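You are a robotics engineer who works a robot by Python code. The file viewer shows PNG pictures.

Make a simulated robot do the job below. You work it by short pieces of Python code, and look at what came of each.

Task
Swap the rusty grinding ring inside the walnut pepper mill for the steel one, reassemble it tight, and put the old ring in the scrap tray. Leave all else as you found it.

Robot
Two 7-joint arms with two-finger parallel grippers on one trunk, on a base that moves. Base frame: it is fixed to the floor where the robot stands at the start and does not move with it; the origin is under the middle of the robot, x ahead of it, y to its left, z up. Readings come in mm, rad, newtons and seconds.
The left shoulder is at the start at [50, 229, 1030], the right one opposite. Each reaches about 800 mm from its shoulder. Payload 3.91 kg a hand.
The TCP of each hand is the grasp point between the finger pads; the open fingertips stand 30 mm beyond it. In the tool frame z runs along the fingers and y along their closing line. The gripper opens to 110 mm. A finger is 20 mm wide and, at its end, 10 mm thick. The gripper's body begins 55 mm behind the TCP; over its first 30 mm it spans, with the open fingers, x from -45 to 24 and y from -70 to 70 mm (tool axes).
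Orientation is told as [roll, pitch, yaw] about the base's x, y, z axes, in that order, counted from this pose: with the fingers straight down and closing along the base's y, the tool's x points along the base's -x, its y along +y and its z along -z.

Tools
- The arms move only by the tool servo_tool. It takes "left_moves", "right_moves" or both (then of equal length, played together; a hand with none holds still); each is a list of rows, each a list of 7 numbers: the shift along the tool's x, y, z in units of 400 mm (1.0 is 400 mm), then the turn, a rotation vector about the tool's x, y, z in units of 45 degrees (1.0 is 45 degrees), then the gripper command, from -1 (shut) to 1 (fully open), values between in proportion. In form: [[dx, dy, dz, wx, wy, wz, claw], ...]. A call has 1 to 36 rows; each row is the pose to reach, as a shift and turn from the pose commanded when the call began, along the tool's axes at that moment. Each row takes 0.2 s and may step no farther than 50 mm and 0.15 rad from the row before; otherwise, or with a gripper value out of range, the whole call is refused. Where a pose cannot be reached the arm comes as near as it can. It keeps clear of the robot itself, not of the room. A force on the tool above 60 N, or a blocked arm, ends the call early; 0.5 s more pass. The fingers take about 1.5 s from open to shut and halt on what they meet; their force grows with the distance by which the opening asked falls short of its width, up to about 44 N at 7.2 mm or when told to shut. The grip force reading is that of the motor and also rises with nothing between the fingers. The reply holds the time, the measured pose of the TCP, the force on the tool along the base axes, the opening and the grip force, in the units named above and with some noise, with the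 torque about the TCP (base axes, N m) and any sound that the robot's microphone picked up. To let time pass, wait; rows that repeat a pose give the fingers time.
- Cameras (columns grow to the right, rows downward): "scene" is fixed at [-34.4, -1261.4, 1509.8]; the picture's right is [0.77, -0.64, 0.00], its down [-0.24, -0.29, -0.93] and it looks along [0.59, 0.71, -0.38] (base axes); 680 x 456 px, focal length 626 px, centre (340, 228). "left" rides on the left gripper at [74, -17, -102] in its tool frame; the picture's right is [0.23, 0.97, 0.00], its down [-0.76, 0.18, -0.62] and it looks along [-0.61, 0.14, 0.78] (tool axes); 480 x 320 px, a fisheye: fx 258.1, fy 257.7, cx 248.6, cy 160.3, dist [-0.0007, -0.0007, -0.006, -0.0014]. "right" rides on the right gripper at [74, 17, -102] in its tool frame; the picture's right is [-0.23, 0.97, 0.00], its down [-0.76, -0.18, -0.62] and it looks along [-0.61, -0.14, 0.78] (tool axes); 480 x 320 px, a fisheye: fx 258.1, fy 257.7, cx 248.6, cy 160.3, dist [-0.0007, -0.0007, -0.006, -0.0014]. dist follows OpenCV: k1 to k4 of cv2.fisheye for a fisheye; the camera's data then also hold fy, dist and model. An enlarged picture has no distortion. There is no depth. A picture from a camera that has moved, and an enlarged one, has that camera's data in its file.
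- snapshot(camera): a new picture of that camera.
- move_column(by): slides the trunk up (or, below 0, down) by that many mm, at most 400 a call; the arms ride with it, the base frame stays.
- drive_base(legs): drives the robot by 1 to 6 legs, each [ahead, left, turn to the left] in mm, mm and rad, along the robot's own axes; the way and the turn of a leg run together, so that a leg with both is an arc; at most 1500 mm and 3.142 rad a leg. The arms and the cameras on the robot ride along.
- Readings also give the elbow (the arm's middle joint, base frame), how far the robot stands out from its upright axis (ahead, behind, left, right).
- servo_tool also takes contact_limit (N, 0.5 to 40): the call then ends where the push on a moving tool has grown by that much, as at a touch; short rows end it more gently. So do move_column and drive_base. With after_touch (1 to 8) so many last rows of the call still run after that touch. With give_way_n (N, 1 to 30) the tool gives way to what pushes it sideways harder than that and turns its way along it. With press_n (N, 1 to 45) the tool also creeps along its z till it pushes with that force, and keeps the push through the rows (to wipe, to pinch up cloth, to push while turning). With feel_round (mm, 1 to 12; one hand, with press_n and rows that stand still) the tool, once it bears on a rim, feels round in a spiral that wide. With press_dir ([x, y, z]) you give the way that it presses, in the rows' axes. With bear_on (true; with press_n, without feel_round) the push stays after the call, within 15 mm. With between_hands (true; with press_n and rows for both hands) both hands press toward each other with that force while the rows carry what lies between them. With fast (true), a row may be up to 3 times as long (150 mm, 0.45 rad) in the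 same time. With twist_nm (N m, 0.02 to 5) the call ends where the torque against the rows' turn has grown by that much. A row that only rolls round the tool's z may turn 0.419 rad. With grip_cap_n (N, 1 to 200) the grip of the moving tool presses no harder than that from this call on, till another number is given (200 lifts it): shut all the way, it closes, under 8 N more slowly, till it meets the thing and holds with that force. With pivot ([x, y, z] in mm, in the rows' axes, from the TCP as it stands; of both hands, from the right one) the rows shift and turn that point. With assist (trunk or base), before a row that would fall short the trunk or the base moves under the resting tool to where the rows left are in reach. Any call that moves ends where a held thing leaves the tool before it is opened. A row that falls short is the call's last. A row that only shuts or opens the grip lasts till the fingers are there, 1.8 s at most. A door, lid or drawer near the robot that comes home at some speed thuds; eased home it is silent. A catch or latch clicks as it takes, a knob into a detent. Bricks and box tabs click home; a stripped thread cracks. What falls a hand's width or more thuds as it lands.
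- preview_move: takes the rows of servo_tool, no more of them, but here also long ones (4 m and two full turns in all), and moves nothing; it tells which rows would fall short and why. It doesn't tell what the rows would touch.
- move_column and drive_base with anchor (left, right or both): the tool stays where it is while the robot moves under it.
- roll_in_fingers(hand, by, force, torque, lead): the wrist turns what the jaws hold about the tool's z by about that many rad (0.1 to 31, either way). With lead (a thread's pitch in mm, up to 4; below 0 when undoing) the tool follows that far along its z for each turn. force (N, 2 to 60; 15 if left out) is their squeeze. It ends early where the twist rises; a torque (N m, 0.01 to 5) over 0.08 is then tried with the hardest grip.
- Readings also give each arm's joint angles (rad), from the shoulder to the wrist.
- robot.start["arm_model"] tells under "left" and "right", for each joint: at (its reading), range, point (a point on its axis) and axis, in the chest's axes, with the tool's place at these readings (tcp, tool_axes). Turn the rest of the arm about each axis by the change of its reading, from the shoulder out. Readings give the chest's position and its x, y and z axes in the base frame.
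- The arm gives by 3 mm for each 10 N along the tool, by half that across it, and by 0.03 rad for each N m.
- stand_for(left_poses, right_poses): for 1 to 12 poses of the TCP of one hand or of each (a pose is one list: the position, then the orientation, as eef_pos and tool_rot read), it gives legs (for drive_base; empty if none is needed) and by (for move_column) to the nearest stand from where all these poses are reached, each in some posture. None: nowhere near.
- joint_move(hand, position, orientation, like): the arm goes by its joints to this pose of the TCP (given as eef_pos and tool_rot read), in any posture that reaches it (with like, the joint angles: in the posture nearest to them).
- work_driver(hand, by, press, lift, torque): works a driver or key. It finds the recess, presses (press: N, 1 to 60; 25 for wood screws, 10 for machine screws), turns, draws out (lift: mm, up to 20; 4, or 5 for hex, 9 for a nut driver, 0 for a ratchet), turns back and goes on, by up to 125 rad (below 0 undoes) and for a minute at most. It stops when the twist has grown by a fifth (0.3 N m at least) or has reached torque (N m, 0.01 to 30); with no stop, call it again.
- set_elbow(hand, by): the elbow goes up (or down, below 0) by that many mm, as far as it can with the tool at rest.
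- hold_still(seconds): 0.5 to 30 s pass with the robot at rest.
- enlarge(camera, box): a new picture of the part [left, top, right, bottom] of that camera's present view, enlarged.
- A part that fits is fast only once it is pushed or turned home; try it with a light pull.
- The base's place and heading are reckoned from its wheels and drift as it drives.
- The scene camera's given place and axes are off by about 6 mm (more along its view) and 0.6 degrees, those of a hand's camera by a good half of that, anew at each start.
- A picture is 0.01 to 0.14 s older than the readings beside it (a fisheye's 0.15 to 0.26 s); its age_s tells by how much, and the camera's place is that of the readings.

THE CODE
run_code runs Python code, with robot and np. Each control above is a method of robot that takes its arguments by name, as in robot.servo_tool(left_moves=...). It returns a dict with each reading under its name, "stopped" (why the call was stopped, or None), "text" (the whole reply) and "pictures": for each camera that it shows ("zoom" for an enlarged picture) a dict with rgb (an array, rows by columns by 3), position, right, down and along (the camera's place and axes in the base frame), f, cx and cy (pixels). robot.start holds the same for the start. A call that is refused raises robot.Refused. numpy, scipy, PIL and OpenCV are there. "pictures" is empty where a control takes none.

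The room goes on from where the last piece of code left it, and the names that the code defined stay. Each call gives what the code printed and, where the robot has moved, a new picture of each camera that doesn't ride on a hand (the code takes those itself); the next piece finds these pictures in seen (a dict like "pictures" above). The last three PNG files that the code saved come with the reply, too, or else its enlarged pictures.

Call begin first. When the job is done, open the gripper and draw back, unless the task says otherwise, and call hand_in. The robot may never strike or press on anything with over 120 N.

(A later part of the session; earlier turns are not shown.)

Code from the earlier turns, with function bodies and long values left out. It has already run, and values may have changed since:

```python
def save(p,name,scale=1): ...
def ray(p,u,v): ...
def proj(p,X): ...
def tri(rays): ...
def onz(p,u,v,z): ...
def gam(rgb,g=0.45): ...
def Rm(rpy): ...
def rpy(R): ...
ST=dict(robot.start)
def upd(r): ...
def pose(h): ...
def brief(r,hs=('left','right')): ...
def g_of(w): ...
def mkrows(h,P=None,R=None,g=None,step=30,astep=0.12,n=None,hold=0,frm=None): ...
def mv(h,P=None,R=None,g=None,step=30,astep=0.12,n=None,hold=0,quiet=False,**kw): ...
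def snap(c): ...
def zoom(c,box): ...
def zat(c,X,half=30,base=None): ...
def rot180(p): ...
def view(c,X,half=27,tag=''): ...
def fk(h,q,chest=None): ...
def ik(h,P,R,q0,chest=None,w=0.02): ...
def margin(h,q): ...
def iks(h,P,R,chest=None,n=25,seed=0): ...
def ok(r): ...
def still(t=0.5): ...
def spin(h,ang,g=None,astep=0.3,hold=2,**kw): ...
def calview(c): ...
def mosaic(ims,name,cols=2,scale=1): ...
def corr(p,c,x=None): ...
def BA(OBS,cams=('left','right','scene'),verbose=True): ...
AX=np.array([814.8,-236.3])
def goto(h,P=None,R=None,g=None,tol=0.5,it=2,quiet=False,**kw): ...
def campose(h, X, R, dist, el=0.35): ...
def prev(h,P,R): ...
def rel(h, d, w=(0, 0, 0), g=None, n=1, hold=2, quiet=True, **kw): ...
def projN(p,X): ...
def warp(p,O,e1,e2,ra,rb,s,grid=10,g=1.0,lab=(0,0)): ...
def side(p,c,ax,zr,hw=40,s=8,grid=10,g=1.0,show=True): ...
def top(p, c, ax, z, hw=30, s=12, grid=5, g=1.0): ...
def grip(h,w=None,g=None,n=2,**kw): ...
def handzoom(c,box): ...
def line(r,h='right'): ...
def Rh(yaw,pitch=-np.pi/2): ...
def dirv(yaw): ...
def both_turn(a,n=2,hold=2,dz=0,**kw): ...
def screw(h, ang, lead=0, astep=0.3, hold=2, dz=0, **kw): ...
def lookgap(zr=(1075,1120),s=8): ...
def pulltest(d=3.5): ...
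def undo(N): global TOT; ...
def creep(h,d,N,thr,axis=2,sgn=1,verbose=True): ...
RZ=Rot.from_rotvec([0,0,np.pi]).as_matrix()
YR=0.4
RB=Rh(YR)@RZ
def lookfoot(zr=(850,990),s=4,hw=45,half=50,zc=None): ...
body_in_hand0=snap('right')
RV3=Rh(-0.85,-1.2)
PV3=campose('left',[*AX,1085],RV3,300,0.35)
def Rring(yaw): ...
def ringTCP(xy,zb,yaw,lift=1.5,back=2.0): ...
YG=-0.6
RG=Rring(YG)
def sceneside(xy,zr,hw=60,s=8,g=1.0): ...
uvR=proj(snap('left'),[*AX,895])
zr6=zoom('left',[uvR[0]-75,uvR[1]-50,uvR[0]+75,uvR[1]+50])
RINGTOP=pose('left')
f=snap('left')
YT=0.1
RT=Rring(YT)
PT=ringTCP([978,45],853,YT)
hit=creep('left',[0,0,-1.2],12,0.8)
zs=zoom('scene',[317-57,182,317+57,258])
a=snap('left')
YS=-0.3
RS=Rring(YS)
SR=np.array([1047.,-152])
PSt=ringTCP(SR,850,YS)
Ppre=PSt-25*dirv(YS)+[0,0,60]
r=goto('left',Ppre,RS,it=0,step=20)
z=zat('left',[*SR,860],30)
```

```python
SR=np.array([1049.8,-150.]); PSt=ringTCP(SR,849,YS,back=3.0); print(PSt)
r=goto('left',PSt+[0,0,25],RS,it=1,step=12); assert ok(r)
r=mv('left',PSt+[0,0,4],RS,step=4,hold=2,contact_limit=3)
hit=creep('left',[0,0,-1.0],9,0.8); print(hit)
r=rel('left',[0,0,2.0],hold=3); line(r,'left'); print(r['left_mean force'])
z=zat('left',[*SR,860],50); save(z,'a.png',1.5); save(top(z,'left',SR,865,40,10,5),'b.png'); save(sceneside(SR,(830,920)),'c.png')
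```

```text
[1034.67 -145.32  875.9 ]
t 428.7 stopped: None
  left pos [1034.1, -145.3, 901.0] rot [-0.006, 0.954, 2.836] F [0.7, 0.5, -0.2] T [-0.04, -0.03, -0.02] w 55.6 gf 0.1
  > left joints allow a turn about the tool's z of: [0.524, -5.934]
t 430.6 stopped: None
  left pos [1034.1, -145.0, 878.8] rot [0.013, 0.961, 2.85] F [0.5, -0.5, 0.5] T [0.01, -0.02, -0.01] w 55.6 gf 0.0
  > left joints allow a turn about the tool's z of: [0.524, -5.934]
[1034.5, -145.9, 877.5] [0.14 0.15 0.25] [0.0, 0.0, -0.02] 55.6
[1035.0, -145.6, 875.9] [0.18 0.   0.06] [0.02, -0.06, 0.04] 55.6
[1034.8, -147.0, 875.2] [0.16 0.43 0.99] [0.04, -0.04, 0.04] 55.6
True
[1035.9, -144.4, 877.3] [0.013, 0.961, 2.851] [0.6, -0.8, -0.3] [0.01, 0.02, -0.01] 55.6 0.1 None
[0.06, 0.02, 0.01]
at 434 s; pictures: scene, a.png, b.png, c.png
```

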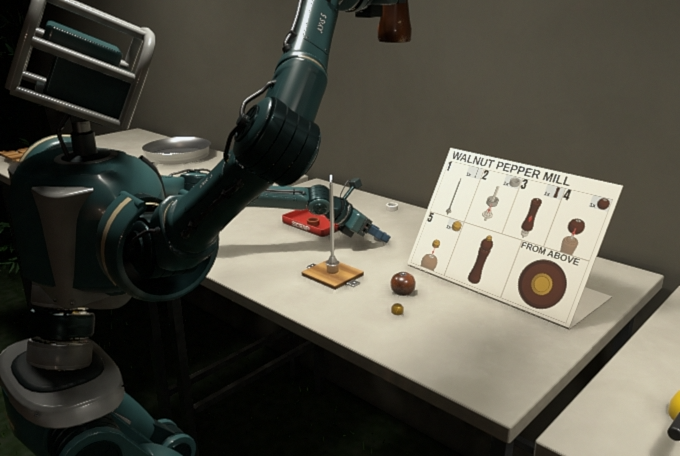

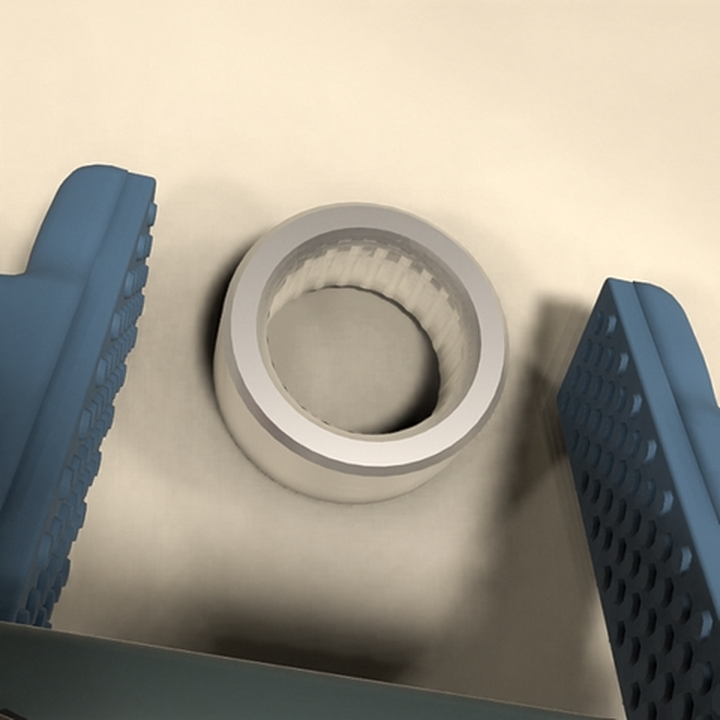

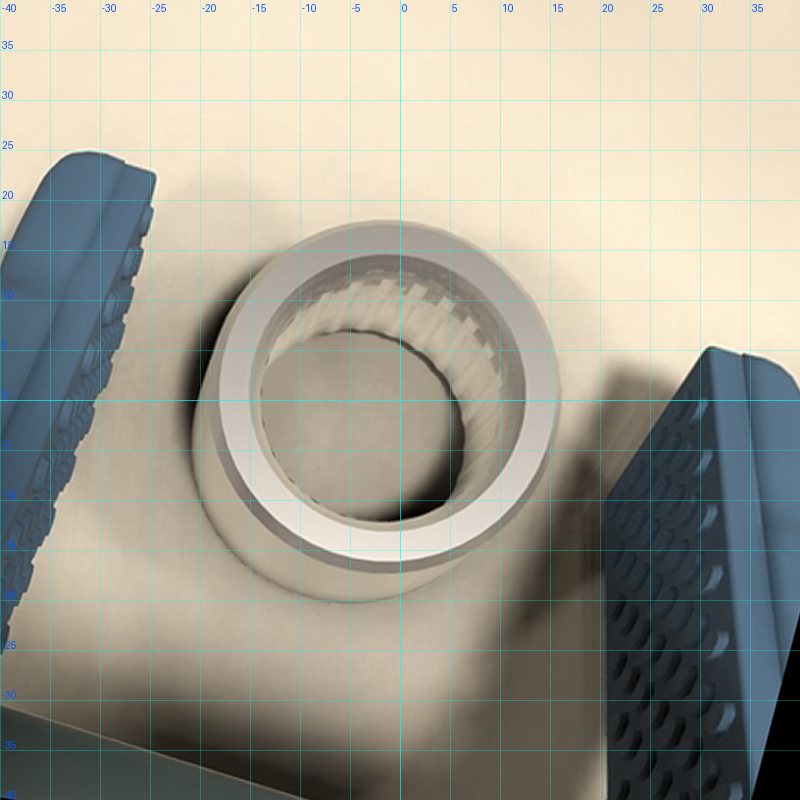

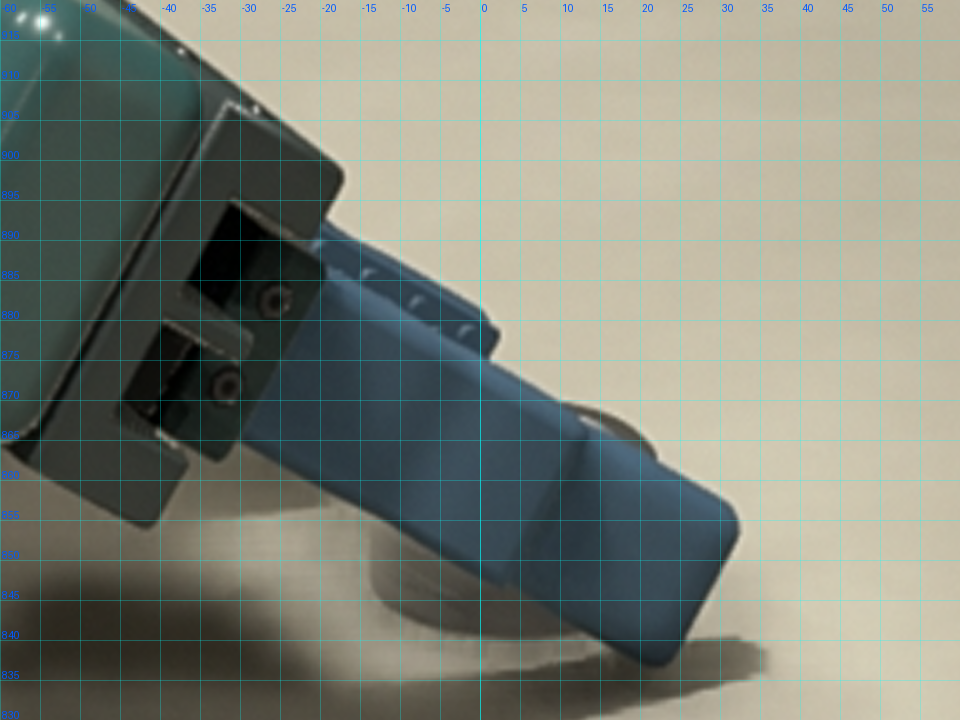

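```python
grip('left',42)
r=grip('left',g=-1,n=4); line(r,'left'); STEELPOSE=pose('left')
BOXR=[uvR[0]-75,uvR[1]-50,uvR[0]+75,uvR[1]+50]
a=zoom('left',BOXR)
r=rel('left',[0,0,40],n=6,hold=4); line(r,'left'); print(r['left_mean force'])
b=zoom('left',BOXR)
assert 33<r['left_gripper_width']<36
r=goto('left',[960,-80,1160],RS,it=0,step=20); assert ok(r)
r=goto('left',RINGTOP[0]+[0,0,5],RG,it=1,step=20); assert ok(r); still()
c=zoom('left',BOXR)
mosaic([a,b,c,zr6],'a.png'); save(sceneside(AX,(1060,1170),50,6),'b.png')
```

```text
[1036.0, -144.5, 877.2] [0.013, 0.961, 2.851] [0.3, 0.1, 0.7] [0.01, 0.0, 0.0] 34.3 43.6 None
[1035.1, -144.9, 916.9] [0.013, 0.959, 2.85] [-0.2, -0.2, -0.2] [0.0, 0.03, -0.03] 34.3 44.3 None
[0.04, 0.18, -0.65]
t 441.8 stopped: None
  left pos [961.1, -83.3, 1162.5] rot [-0.003, 0.961, 2.837] F [0.7, 0.1, -0.9] T [0.0, 0.02, -0.03] w 34.3 gf 43.4
  > left joints allow a turn about the tool's z of: [0.524, -6.283]
t 445.1 stopped: None
  left pos [803.9, -228.1, 1159.8] rot [-0.002, 0.957, 2.545] F [-0.5, 0.9, -1.6] T [0.02, -0.01, -0.01] w 34.3 gf 44.0
  > left joints allow a turn about the tool's z of: [0.873, -4.712]
at 446 s; pictures: scene, a.png, b.png
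```

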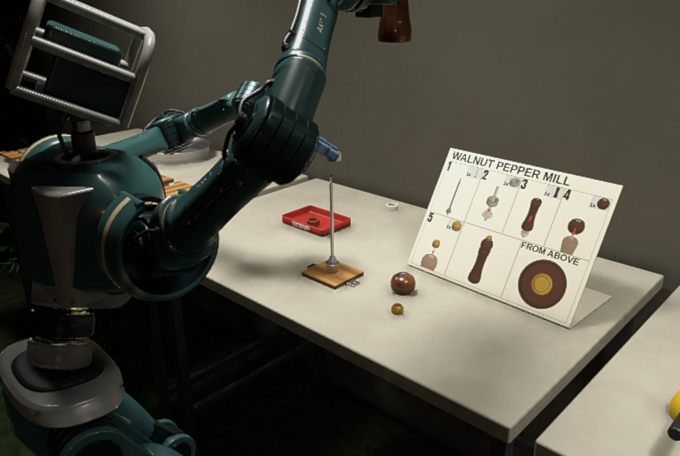

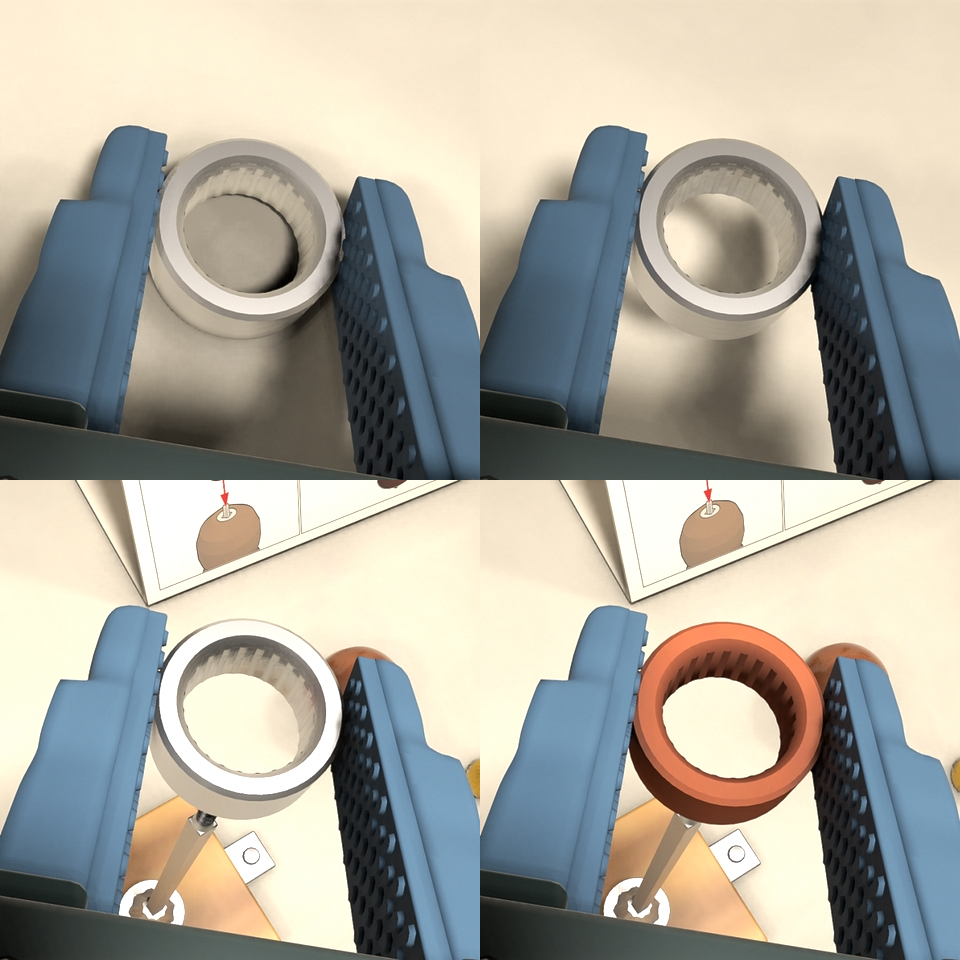

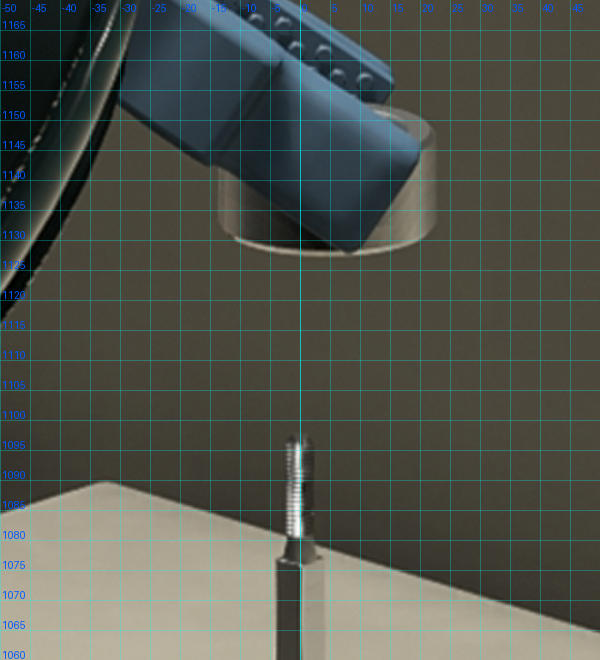

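```python
r=rel('left',-3.5*dirv(YG)+[0,0,-18],n=5,hold=3); line(r,'left')
a=zoom('left',BOXR); sa=sceneside(AX,(1060,1170),50,4.3)
r=rel('left',[0,0,-28],n=8,hold=3,contact_limit=3); line(r,'left')
b=zoom('left',BOXR); sb=sceneside(AX,(1060,1170),50,4.3)
mosaic([a,b,sa,sb],'a.png')
```

```text
[800.9, -226.3, 1142.0] [-0.002, 0.957, 2.545] [-0.1, -0.8, -1.2] [0.03, 0.03, 0.0] 34.3 44.4 None
[799.6, -227.0, 1114.3] [-0.002, 0.957, 2.545] [-0.5, 0.7, -0.3] [0.0, 0.03, 0.01] 34.3 44.2 None
at 450 s; pictures: scene, a.png
```

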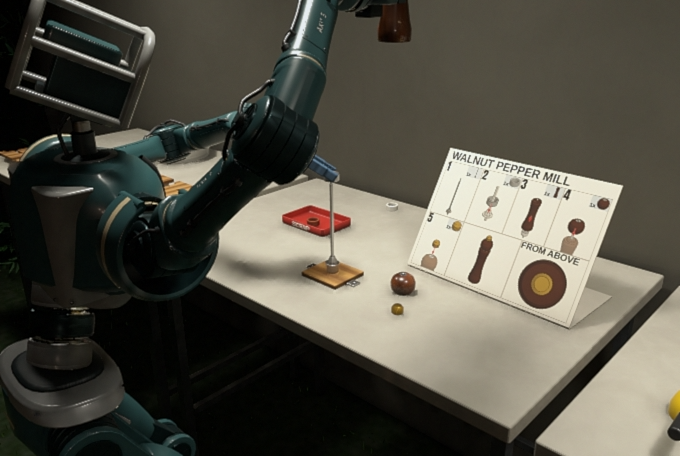

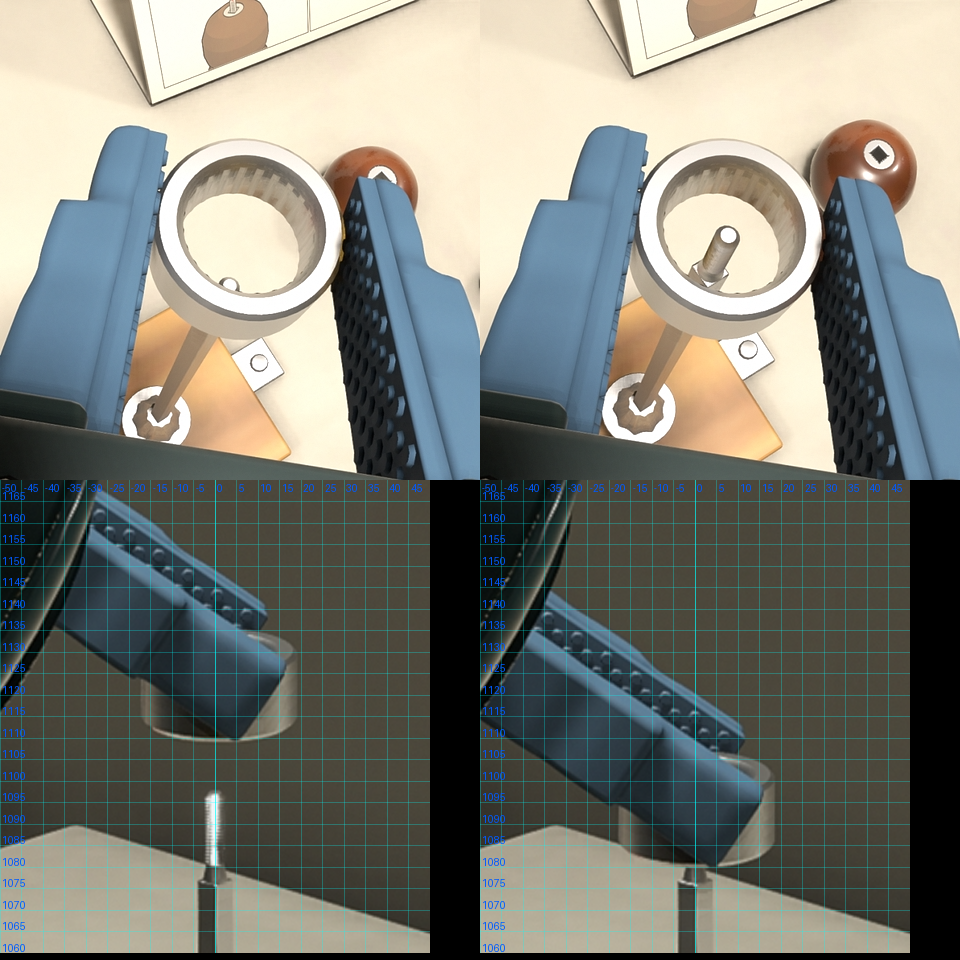

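```python
for k in range(6):
    r=rel('left',[0,0,-30.3],n=6,hold=3); print(r['left_eef_pos'],r['left_mean force'])
    if np.linalg.norm(r['left_mean force'])>2 or not ok(r): break
a=zoom('left',BOXR); save(a,'a.png',1.5); save(sceneside(AX,(860,950),50,8),'b.png'); save(top(a,'left',AX,899,30,12,5),'c.png')
```

```text
[801.5, -227.8, 1084.2] [-0.07, -0.3, -0.65]
[801.2, -226.5, 1052.5] [-0.18, -0.17, -0.77]
[801.8, -226.4, 1022.4] [0.24, 0.07, -0.71]
[800.1, -226.5, 992.8] [-0.26, 0.27, -1.02]
[802.6, -226.6, 961.5] [-0.26, -0.15, -0.93]
[800.3, -227.3, 930.6] [0.1, -0.38, -0.67]
at 461 s; pictures: scene, a.png, b.png, c.png
```

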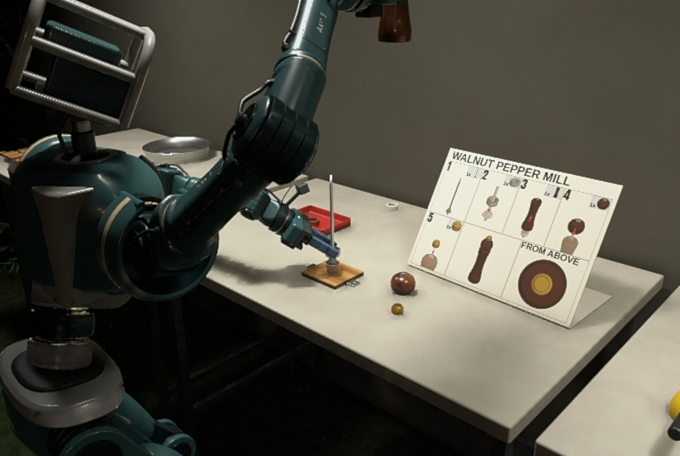

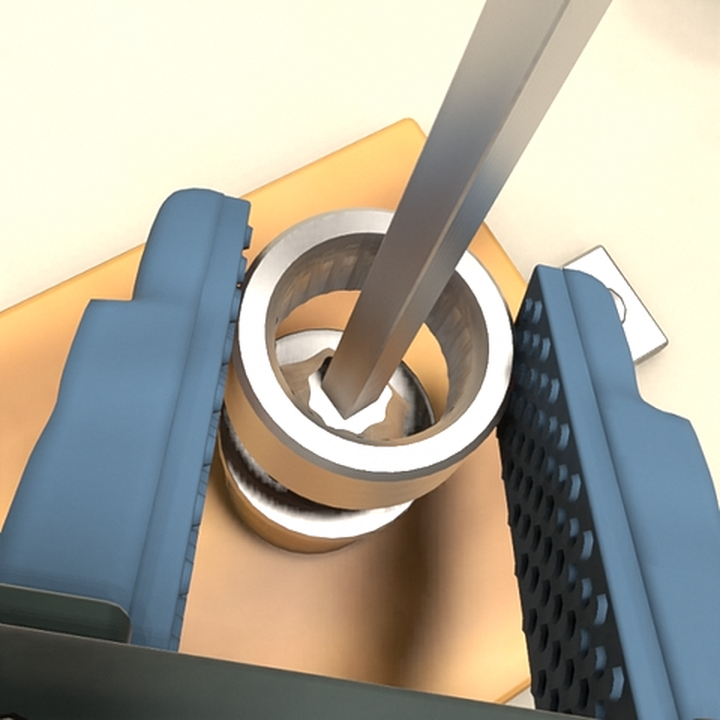

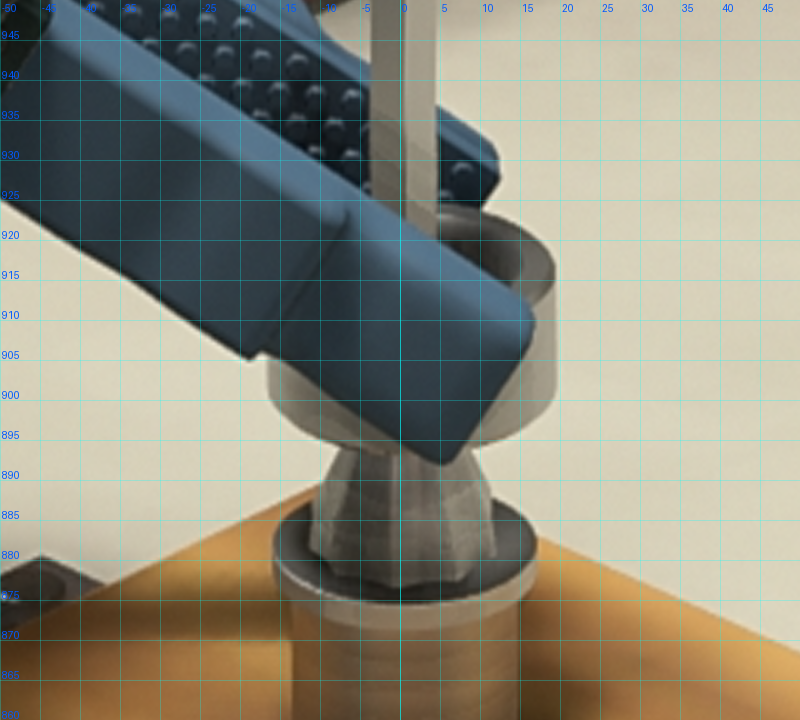

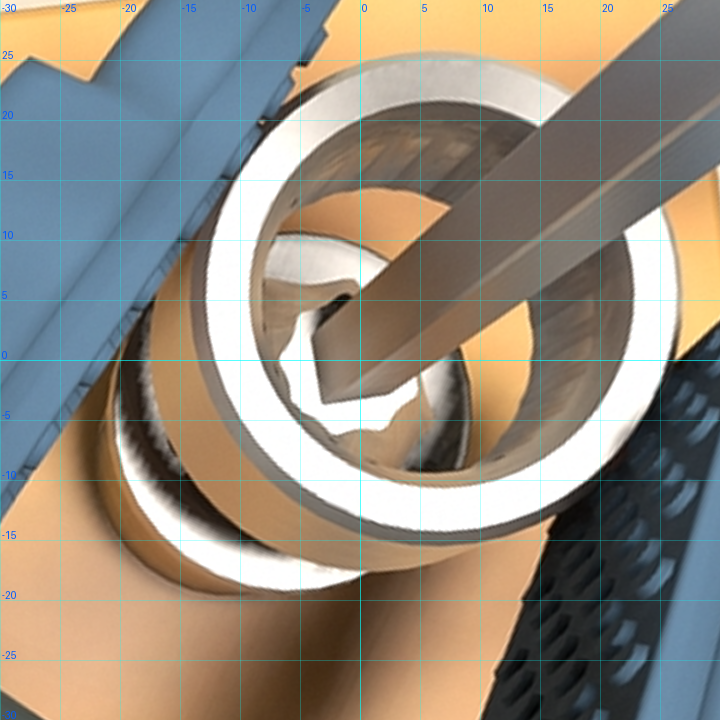

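```python
r=rel('left',np.array([0.56,0.83,0])*0.8-0.6*dirv(YG)+[0,0,-13],n=8,hold=3,contact_limit=3); line(r,'left')
hit=creep('left',[0,0,-1.2],10,1.0); print(hit)
a=zoom('left',BOXR); save(a,'a.png',1.5); save(sceneside(AX,(860,950),50,8),'b.png')
```

```text
[800.2, -226.0, 918.4] [0.0, 0.962, 2.543] [-0.4, 0.4, 0.1] [0.02, 0.02, 0.01] 34.3 44.0 None
[801.3, -227.5, 917.9] [-0.24  0.17 -0.52] [0.03, 0.01, 0.0] 34.3
[802.7, -227.1, 915.2] [ 0.22 -0.45 -0.74] [0.01, -0.02, -0.01] 34.3
[800.8, -227.3, 914.7] [-0.18 -0.1  -0.68] [0.05, 0.01, 0.01] 34.3
[800.3, -227.0, 913.0] [-0.1   0.16 -0.5 ] [0.0, -0.01, 0.04] 34.3
[801.3, -227.2, 912.1] [-0.33 -0.22  0.24] [-0.07, 0.0, -0.01] 34.3
[800.8, -226.8, 912.0] [ 0.75 -0.29  2.32] [-0.05, -0.04, 0.04] 34.3
True
at 469 s; pictures: scene, a.png, b.png
```

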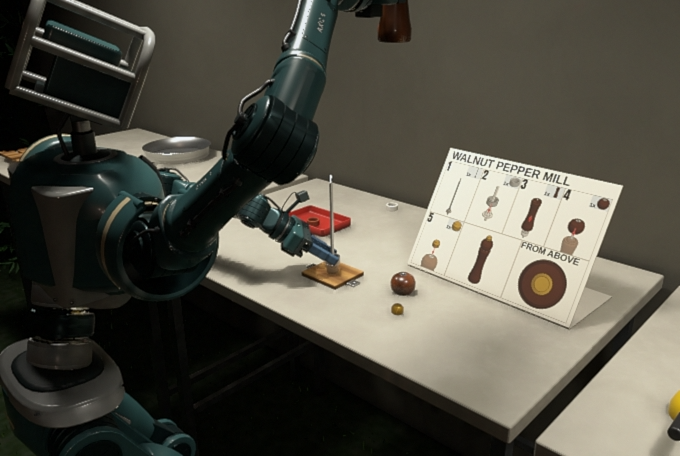

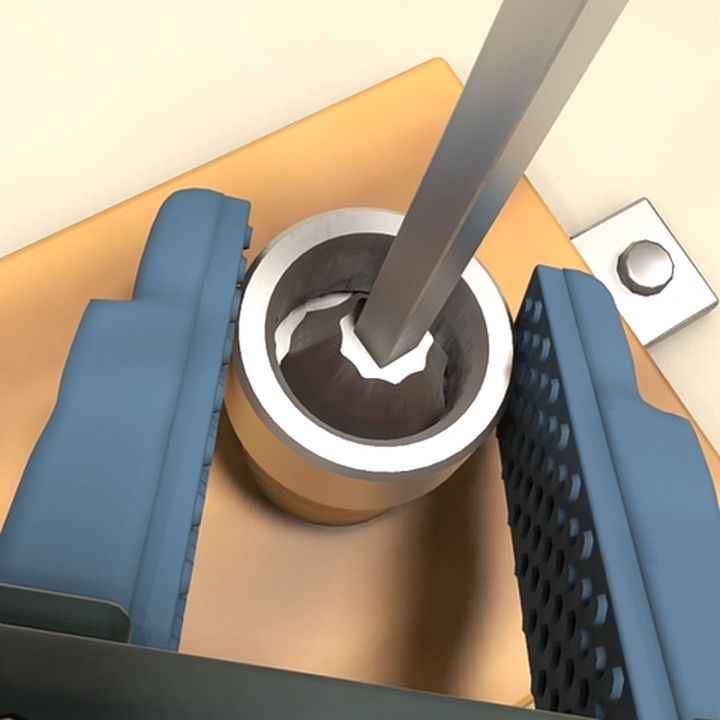

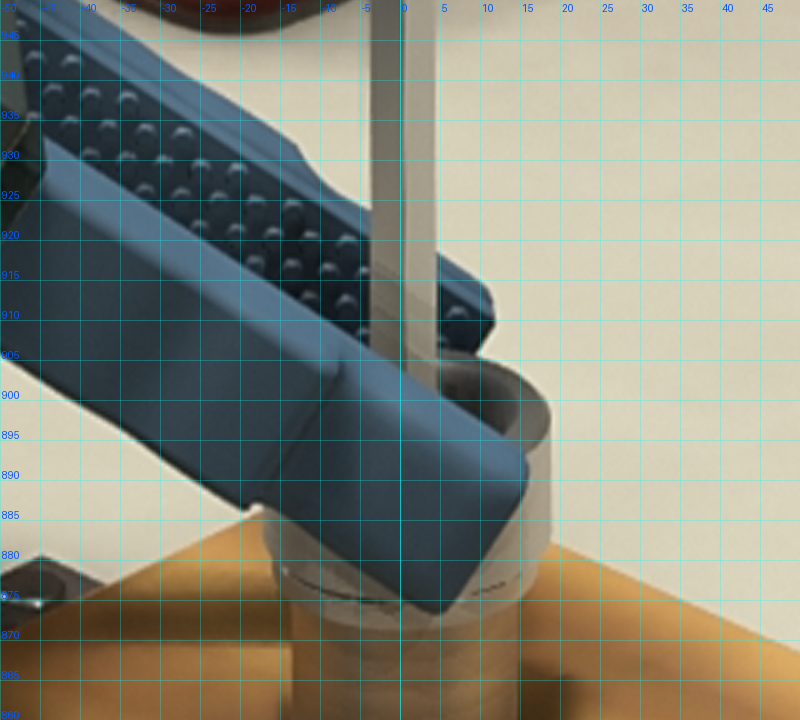

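```python
rel('left',[0,0,0.8])
r=grip('left',58); line(r,'left')
r=rel('left',-70*dirv(YG)+[0,0,25],n=8); line(r,'left'); still()
z=zat('left',[*AX,885],36); save(top(z,'left',AX,898.5,30,12,5),'a.png'); save(sceneside(AX,(850,930),40,10),'b.png')
```

```text
[802.3, -226.5, 912.9] [0.001, 0.962, 2.543] [0.6, -0.6, 0.0] [-0.01, 0.01, -0.02] 57.7 0.2 None
[743.0, -185.8, 936.8] [0.001, 0.964, 2.544] [0.7, 0.2, 0.1] [0.03, -0.02, 0.01] 57.7 0.1 None
at 473 s; pictures: scene, a.png, b.png
```

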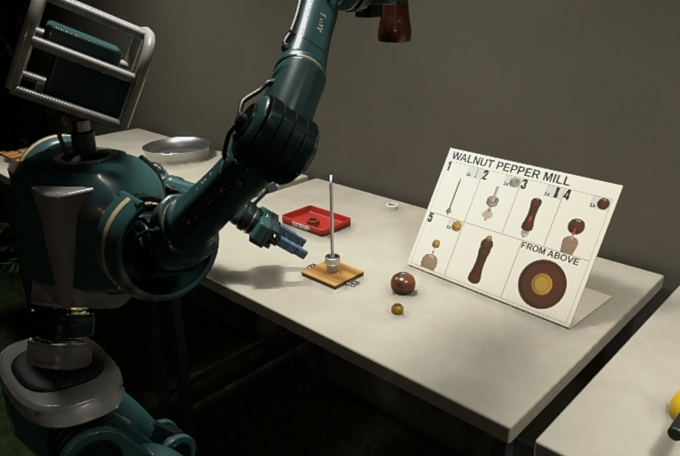

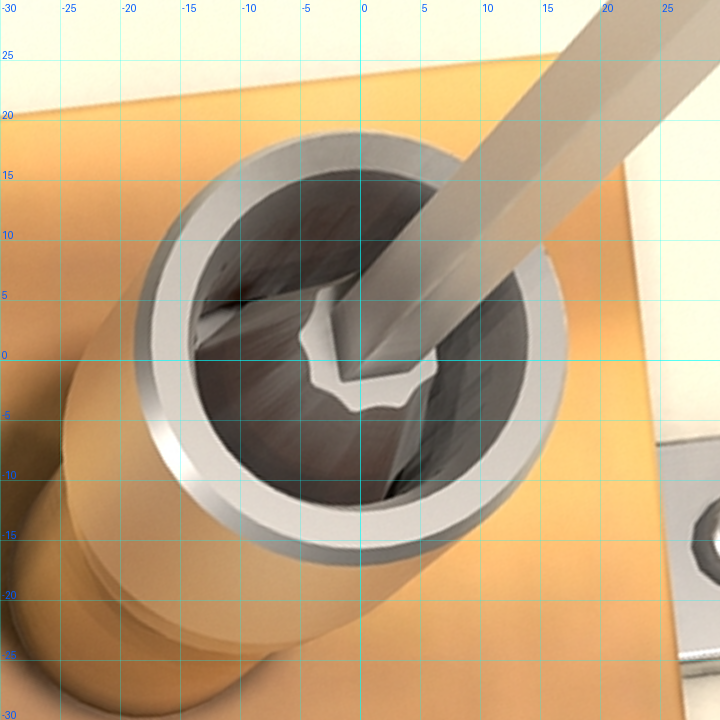

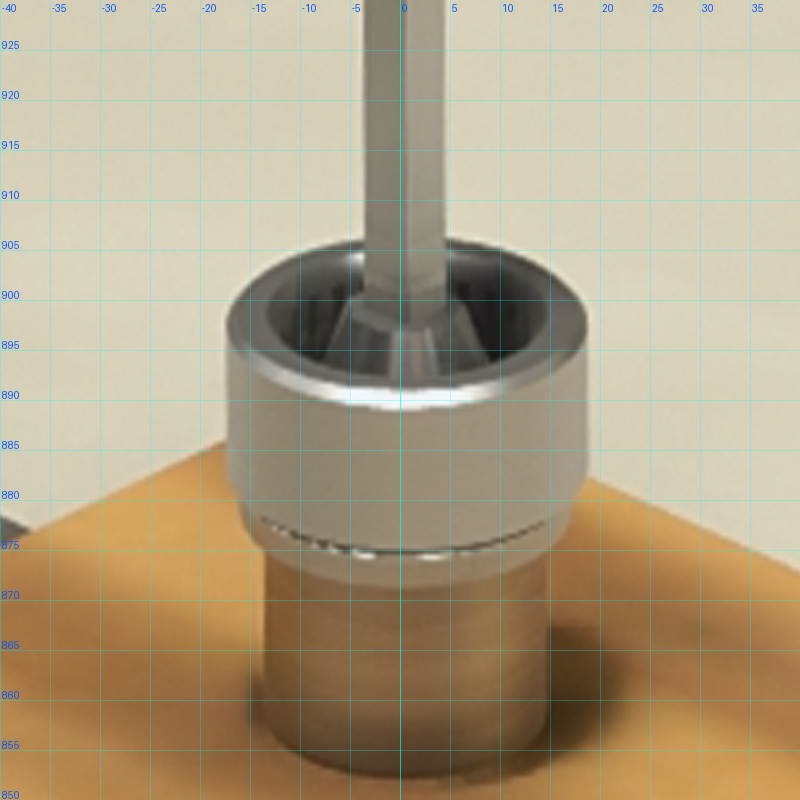

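```python
r=goto('left',[690,-60,1090],RG,it=0,g=1); assert ok(r)
r=upd(robot.move_column(by=107)); brief(r); print(r['chest position'])
r=spin('left',-np.pi,astep=0.25); line(r,'left'); print(ST['left_joint angles'])
r=goto('left',PV3,RV3,it=0); assert ok(r)
r=goto('right',[790,-450,1330],Rh(0.2)@RZ,it=0,step=20); print(ST['right_joint angles'],ST['right_elbow']); assert ok(r)
r=goto('right',[815.5,-236.5,1260],RB,it=0,step=15); print(ST['right_joint angles'],ST['right_elbow']); assert ok(r)
r=goto('right',[815.5,-236.5,1205],RB,it=1,step=10); assert ok(r); still()
z=zat('left',[*AX,1110],36); save(side(z,'left',AX,(1060,1170),45,7,5,0.8),'a.png'); save(sceneside(AX,(1060,1300),50,3.5),'b.png')
mosaic([body_in_hand0,snap('right')],'c.png')
```

```text
t 475.3 stopped: None
  left pos [688.4, -61.8, 1088.4] rot [0.001, 0.961, 2.541] F [-0.2, -0.8, -0.1] T [0.01, 0.02, 0.0] w 109.8 gf 0.0
  > left joints allow a turn about the tool's z of: [0.698, -5.934]
t 477.1 stopped: None
  left pos [688.2, -62.1, 1196.3] rot [0.001, 0.962, 2.543] F [0.5, -0.2, 0.5] T [0.01, -0.02, 0.02] w 109.8 gf 0.0
  right pos [769.7, -470.1, 1595.2] rot [-1.701, 1.568, 1.642] F [-0.4, 0.8, -1.0] T [0.0, -0.01, 0.0] w 42.5 gf 43.6
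[280.2, -197.4, 1237.1]
[689.8, -61.3, 1196.6] [0.006, -0.957, -0.605] [0.3, -0.6, -0.6] [-0.01, 0.01, -0.03] 109.8 0.0 None
[1.155, 1.019, -0.799, 2.457, 1.107, -1.278, 0.737]
t 481.6 stopped: None
  left pos [695.9, -104.8, 1122.7] rot [0.0, -1.205, -0.848] F [-0.3, 0.2, -0.5] T [0.03, 0.01, -0.02] w 109.8 gf 0.0
  > left joints allow a turn about the tool's z of: [5.061, -3.316]
t 485.1 stopped: None
  right pos [790.4, -452.1, 1330.9] rot [-1.891, 1.57, 1.447] F [-1.0, 0.1, -2.1] T [0.0, -0.02, 0.02] w 42.5 gf 43.2
  > right joints allow a turn about the tool's z of: [6.283, -1.571]
[2.269, 1.307, -1.974, 2.269, 0.414, -0.756, -1.712] [415.9, -719.0, 1294.7]
t 488.9 stopped: None
  right pos [816.4, -235.4, 1256.7] rot [0.261, 1.566, -2.483] F [-0.5, -0.3, -1.4] T [0.01, -0.03, -0.02] w 42.5 gf 43.3
  > right joints allow a turn about the tool's z of: [5.585, -2.443]
[1.939, 0.642, -1.909, 2.128, 0.052, -1.035, -1.29] [580.8, -596.5, 1325.3]
t 491.3 stopped: None
  right pos [816.6, -235.2, 1207.2] rot [1.438, 1.563, -1.304] F [-0.7, -0.3, -1.5] T [0.02, 0.01, -0.01] w 42.5 gf 43.4
  > right joints allow a turn about the tool's z of: [5.236, -2.443]
left picture right = [-0.7  -0.71  0.  ] cam [ 601.55  -25.6  1092.68]
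at 492 s; pictures: scene, a.png, b.png, c.png
```

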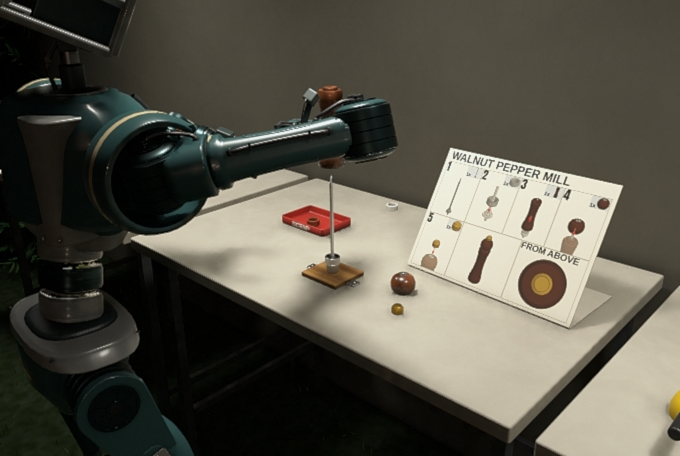

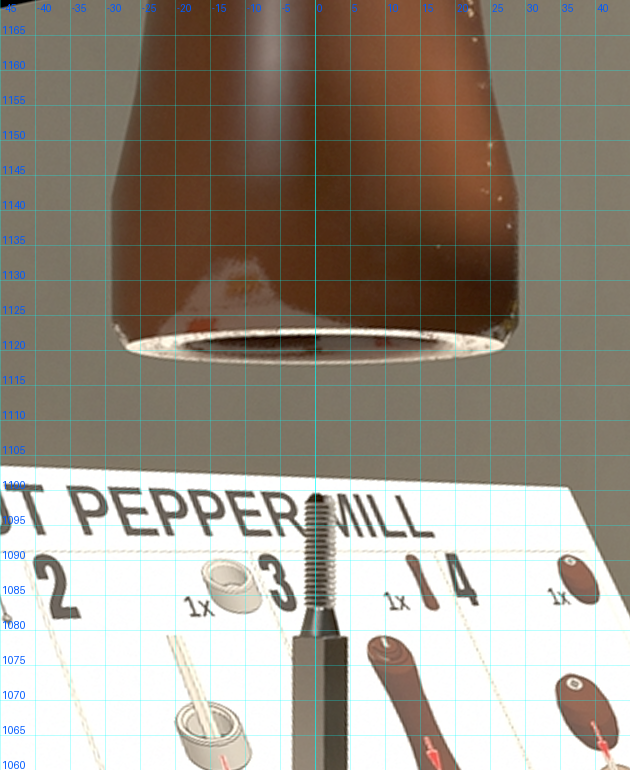

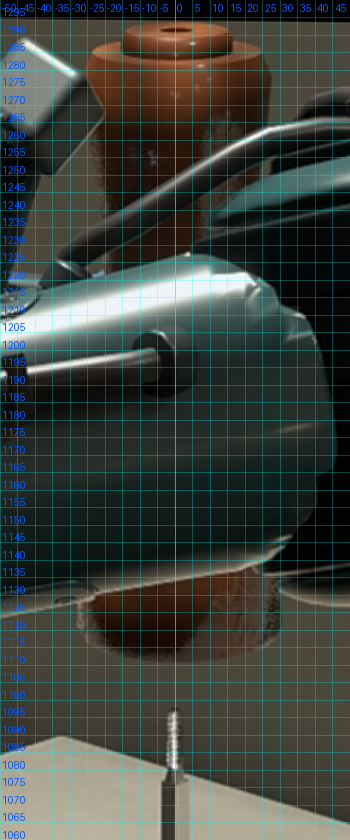

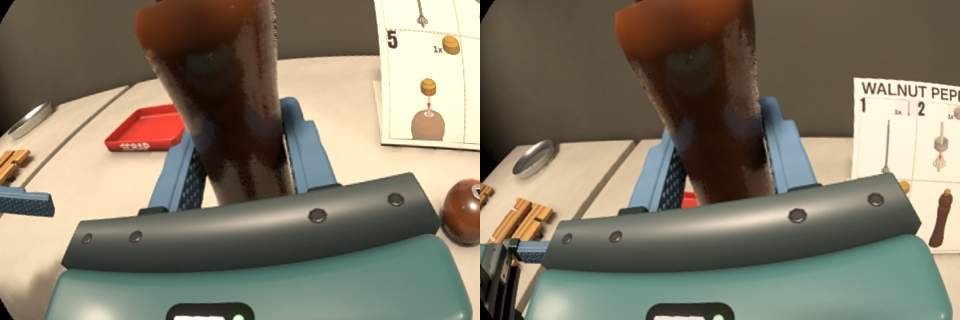

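```python
r=rel('right',[-0.9,0,0])
for k in range(6):
    r=rel('right',[0,0,-25],n=8,hold=3,contact_limit=3); print(r['right_eef_pos'],r['right_ft_force'],r['right_torque'],r['right_elbow'])
    if not ok(r): break
still()
z=zat('left',[*AX,1110],40); save(side(z,'left',AX,(1040,1170),45,6,5,0.8),'a.png'); save(sceneside(AX,(860,1170),50,3),'b.png')
```

```text
[815.6, -233.9, 1180.2] [0.1, -0.8, -1.2] [-0.02, -0.03, 0.01] [593.5, -591.4, 1277.0]
[814.4, -235.5, 1157.5] [1.2, 0.6, -1.5] [-0.02, -0.03, -0.01] [595.5, -584.6, 1266.0]
[816.4, -235.3, 1132.0] [-0.4, -0.3, -1.5] [0.0, -0.02, 0.0] [600.3, -583.7, 1246.5]
[814.3, -234.5, 1107.1] [0.3, 0.2, -1.8] [0.02, 0.0, 0.03] [602.1, -582.5, 1229.6]
[814.4, -235.4, 1081.8] [0.2, -0.9, -1.3] [-0.02, 0.03, 0.02] [601.9, -575.0, 1214.5]
[814.8, -234.1, 1058.1] [-0.7, 0.4, -0.7] [-0.01, 0.03, 0.02] [603.0, -571.5, 1197.4]
left picture right = [-0.7  -0.71  0.  ] cam [ 601.55  -25.6  1092.68]
at 508 s; pictures: scene, a.png, b.png
```

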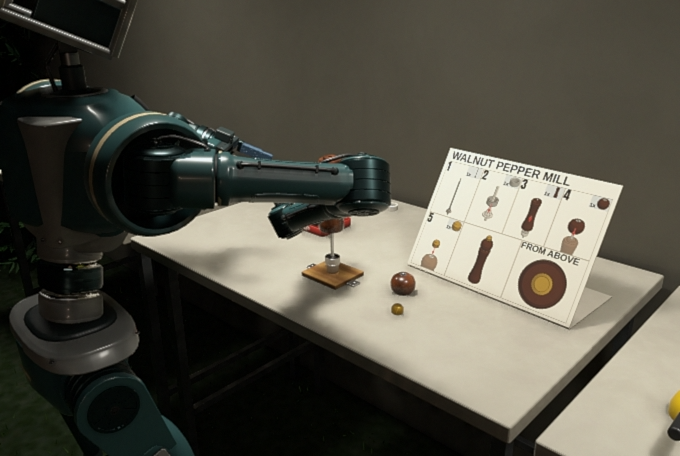

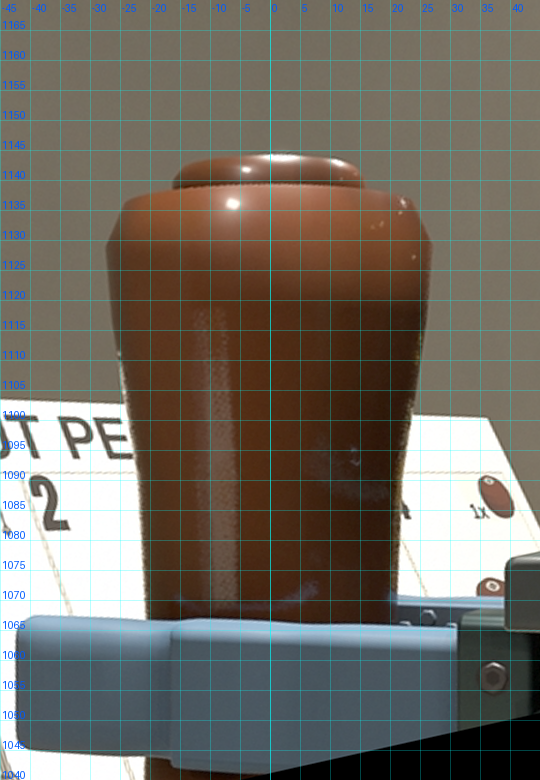

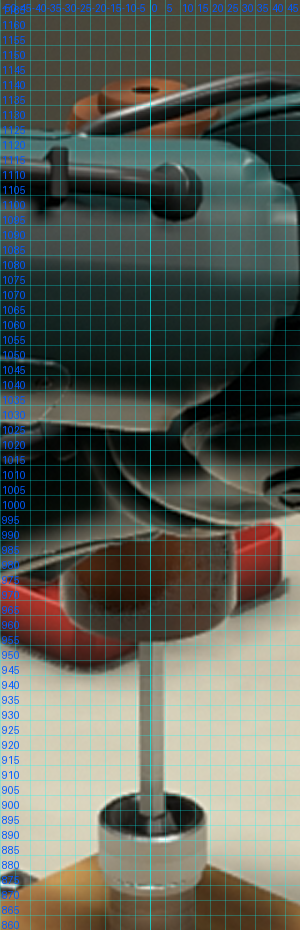

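```python
r=rel('right',[0,-1.2,0])
for k in range(4):
    r=rel('right',[0,0,-14],n=7,hold=3,contact_limit=3); print(r['right_eef_pos'],r['right_ft_force'],r['right_torque'],r['right_elbow'])
    if not ok(r): break
still()
z=zat('left',[*AX,1080],30); save(side(z,'left',AX,(1040,1130),45,6,5,0.8),'a.png')
```

```text
[814.9, -236.0, 1042.6] [-0.3, -0.1, -1.5] [0.01, -0.02, -0.04] [604.6, -571.6, 1195.5]
[813.8, -236.7, 1029.4] [-0.6, 0.5, -1.5] [0.0, -0.04, -0.01] [603.7, -565.0, 1184.6]
[814.3, -235.3, 1015.1] [0.6, -0.1, -1.9] [0.03, 0.0, -0.01] [605.6, -560.4, 1174.9]
[814.0, -235.6, 1001.3] [-0.2, 0.2, -2.7] [0.01, -0.03, -0.03] [607.1, -557.9, 1167.4]
left picture right = [-0.7  -0.71  0.  ] cam [ 601.55  -25.6  1092.68]
at 518 s; pictures: scene, a.png
```

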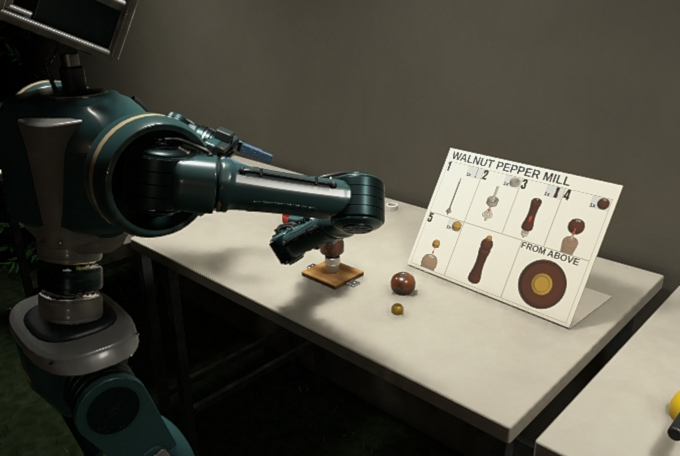

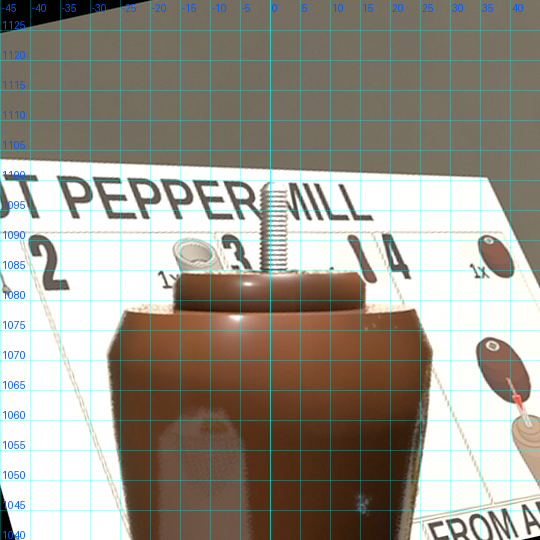

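```python
r=rel('right',[0.6,-0.5,0])
for k in range(3):
    r=rel('right',[0,0,-9],n=7,hold=3,contact_limit=3); print(r['right_eef_pos'],r['right_ft_force'],r['right_torque'],r['right_elbow'])
    if not ok(r): break
if ok(r): print(creep('right',[0,0,-1.2],10,1.0))
still()
z=zat('left',[*AX,1070],30); save(side(z,'left',AX,(1025,1115),45,7,5,0.8),'a.png')
```

```text
[814.5, -237.2, 991.1] [-0.1, 0.1, -1.8] [-0.01, -0.04, 0.0] [605.5, -555.2, 1160.9]
[813.2, -235.4, 981.8] [-0.9, -0.2, -1.2] [-0.03, 0.0, 0.01] [604.6, -554.4, 1152.7]
[815.3, -236.7, 974.0] [-0.4, 0.1, -0.8] [-0.04, -0.01, 0.02] [605.3, -549.9, 1151.8]
[814.0, -235.7, 971.6] [ 0.25 -0.27 -1.59] [-0.02, -0.05, 0.0] 42.5
[813.6, -235.7, 970.5] [-0.11  0.08 -1.64] [0.02, 0.03, 0.01] 42.5
[813.9, -236.6, 971.1] [ 0.17  0.3  -1.36] [0.02, 0.01, -0.02] 42.5
[814.8, -236.1, 969.7] [ 0.13  0.07 -1.73] [-0.01, 0.01, -0.02] 42.5
[815.7, -236.5, 968.9] [-0.51  0.15 -1.3 ] [0.05, 0.02, 0.01] 42.5
[815.2, -237.2, 967.6] [-0.71  0.43  2.06] [0.01, 0.0, 0.0] 42.5
True
left picture right = [-0.7  -0.71  0.  ] cam [ 601.35  -26.2  1090.97]
at 531 s; pictures: scene, a.png
```

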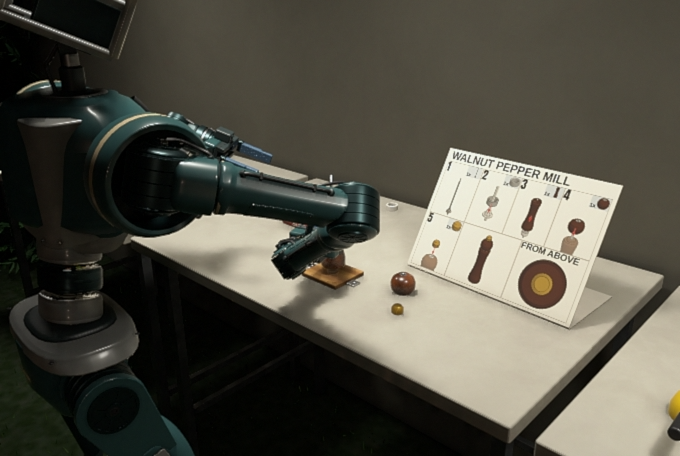

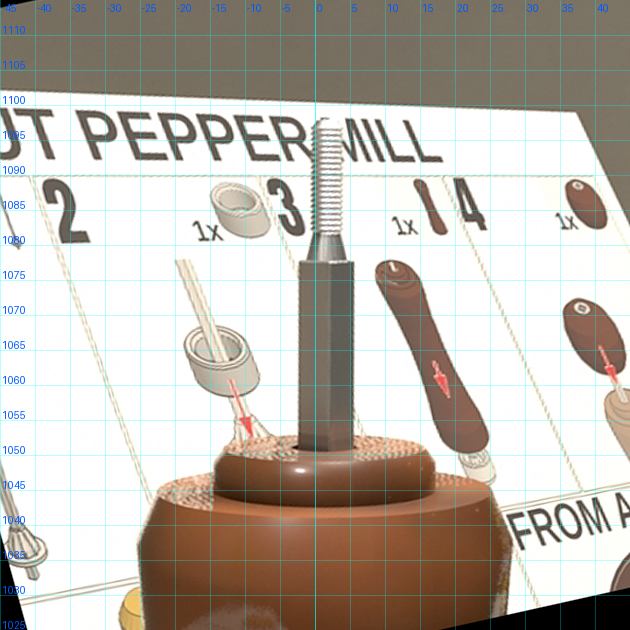

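```python
rel('right',[0,0,0.8])
r=grip('right',80); line(r)
r=rel('right',-100*dirv(YR),n=8); line(r); assert ok(r)
r=goto('right',np.r_[AX,1100]-130*dirv(YR)+[0,-70,0],RB,it=0); assert ok(r)
r=goto('right',[760,-540,1170],Rh(0.2)@RZ,it=0); assert ok(r)
P=np.array([800,-500,1130.]); R=Rm([0,0,0])
q,e,a=ik('right',P,R,np.array([1.765, 0.864, -1.7, 1.517, -1.45, 1.592, -2.48])); print(q,e,a)
q0=np.array(ST['right_joint angles']); print(q0)
path=np.array([fk('right',q0+(q-q0)*t)[0] for t in np.linspace(0,1,8)]); print(path)
assert np.linalg.norm(path[:,:2]-AX,axis=1).min()>170
r=upd(robot.joint_move(hand='right',position=[float(x) for x in P],orientation=[0,0,0],like=[float(x) for x in q])); brief(r,('right',)); print(r['right_joint angles'])
```

```text
[815.2, -237.2, 967.6] [1.623, 1.561, -1.116] [0.4, 0.9, 0.6] [0.0, 0.02, 0.02] 79.6 0.0 None
[723.1, -275.7, 966.8] [1.621, 1.56, -1.12] [0.5, 0.0, 0.2] [-0.02, -0.02, 0.02] 79.6 0.0 None
t 537.5 stopped: None
  right pos [693.5, -356.2, 1101.3] rot [-1.329, 1.561, 2.215] F [0.5, -0.5, 0.2] T [0.02, 0.01, 0.01] w 79.6 gf 0.1
  > right joints allow a turn about the tool's z of: [4.363, -1.92]
t 539.4 stopped: None
  right pos [760.6, -541.4, 1171.0] rot [2.603, 1.566, -0.34] F [-0.5, -0.4, -0.1] T [-0.04, 0.0, 0.01] w 79.6 gf 0.0
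  > right joints allow a turn about the tool's z of: [4.363, -1.92]
[ 1.83  0.88 -1.68  1.46 -1.42  1.68 -2.55] 0.0023127100170552356 1.6832282004213344e-05
[ 1.65  1.67 -1.89  2.27 -0.55 -0.47 -1.15]
[[ 761.31 -541.01 1169.35]
 [ 781.03 -491.58 1167.56]
 [ 790.06 -454.57 1154.69]
 [ 793.8  -434.88 1135.55]
 [ 796.21 -433.62 1117.12]
 [ 798.87 -448.1  1106.69]
 [ 800.95 -472.68 1110.  ]
 [ 800.   -500.   1130.  ]]
t 542.7 stopped: None
  right pos [800.0, -500.6, 1131.4] rot [0.001, 0.003, 0.005] F [-0.6, 0.0, 0.1] T [0.01, -0.05, 0.0] w 79.6 gf 0.0
[1.819, 0.876, -1.672, 1.457, -1.422, 1.681, -2.557]
at 543 s; pictures: scene
```

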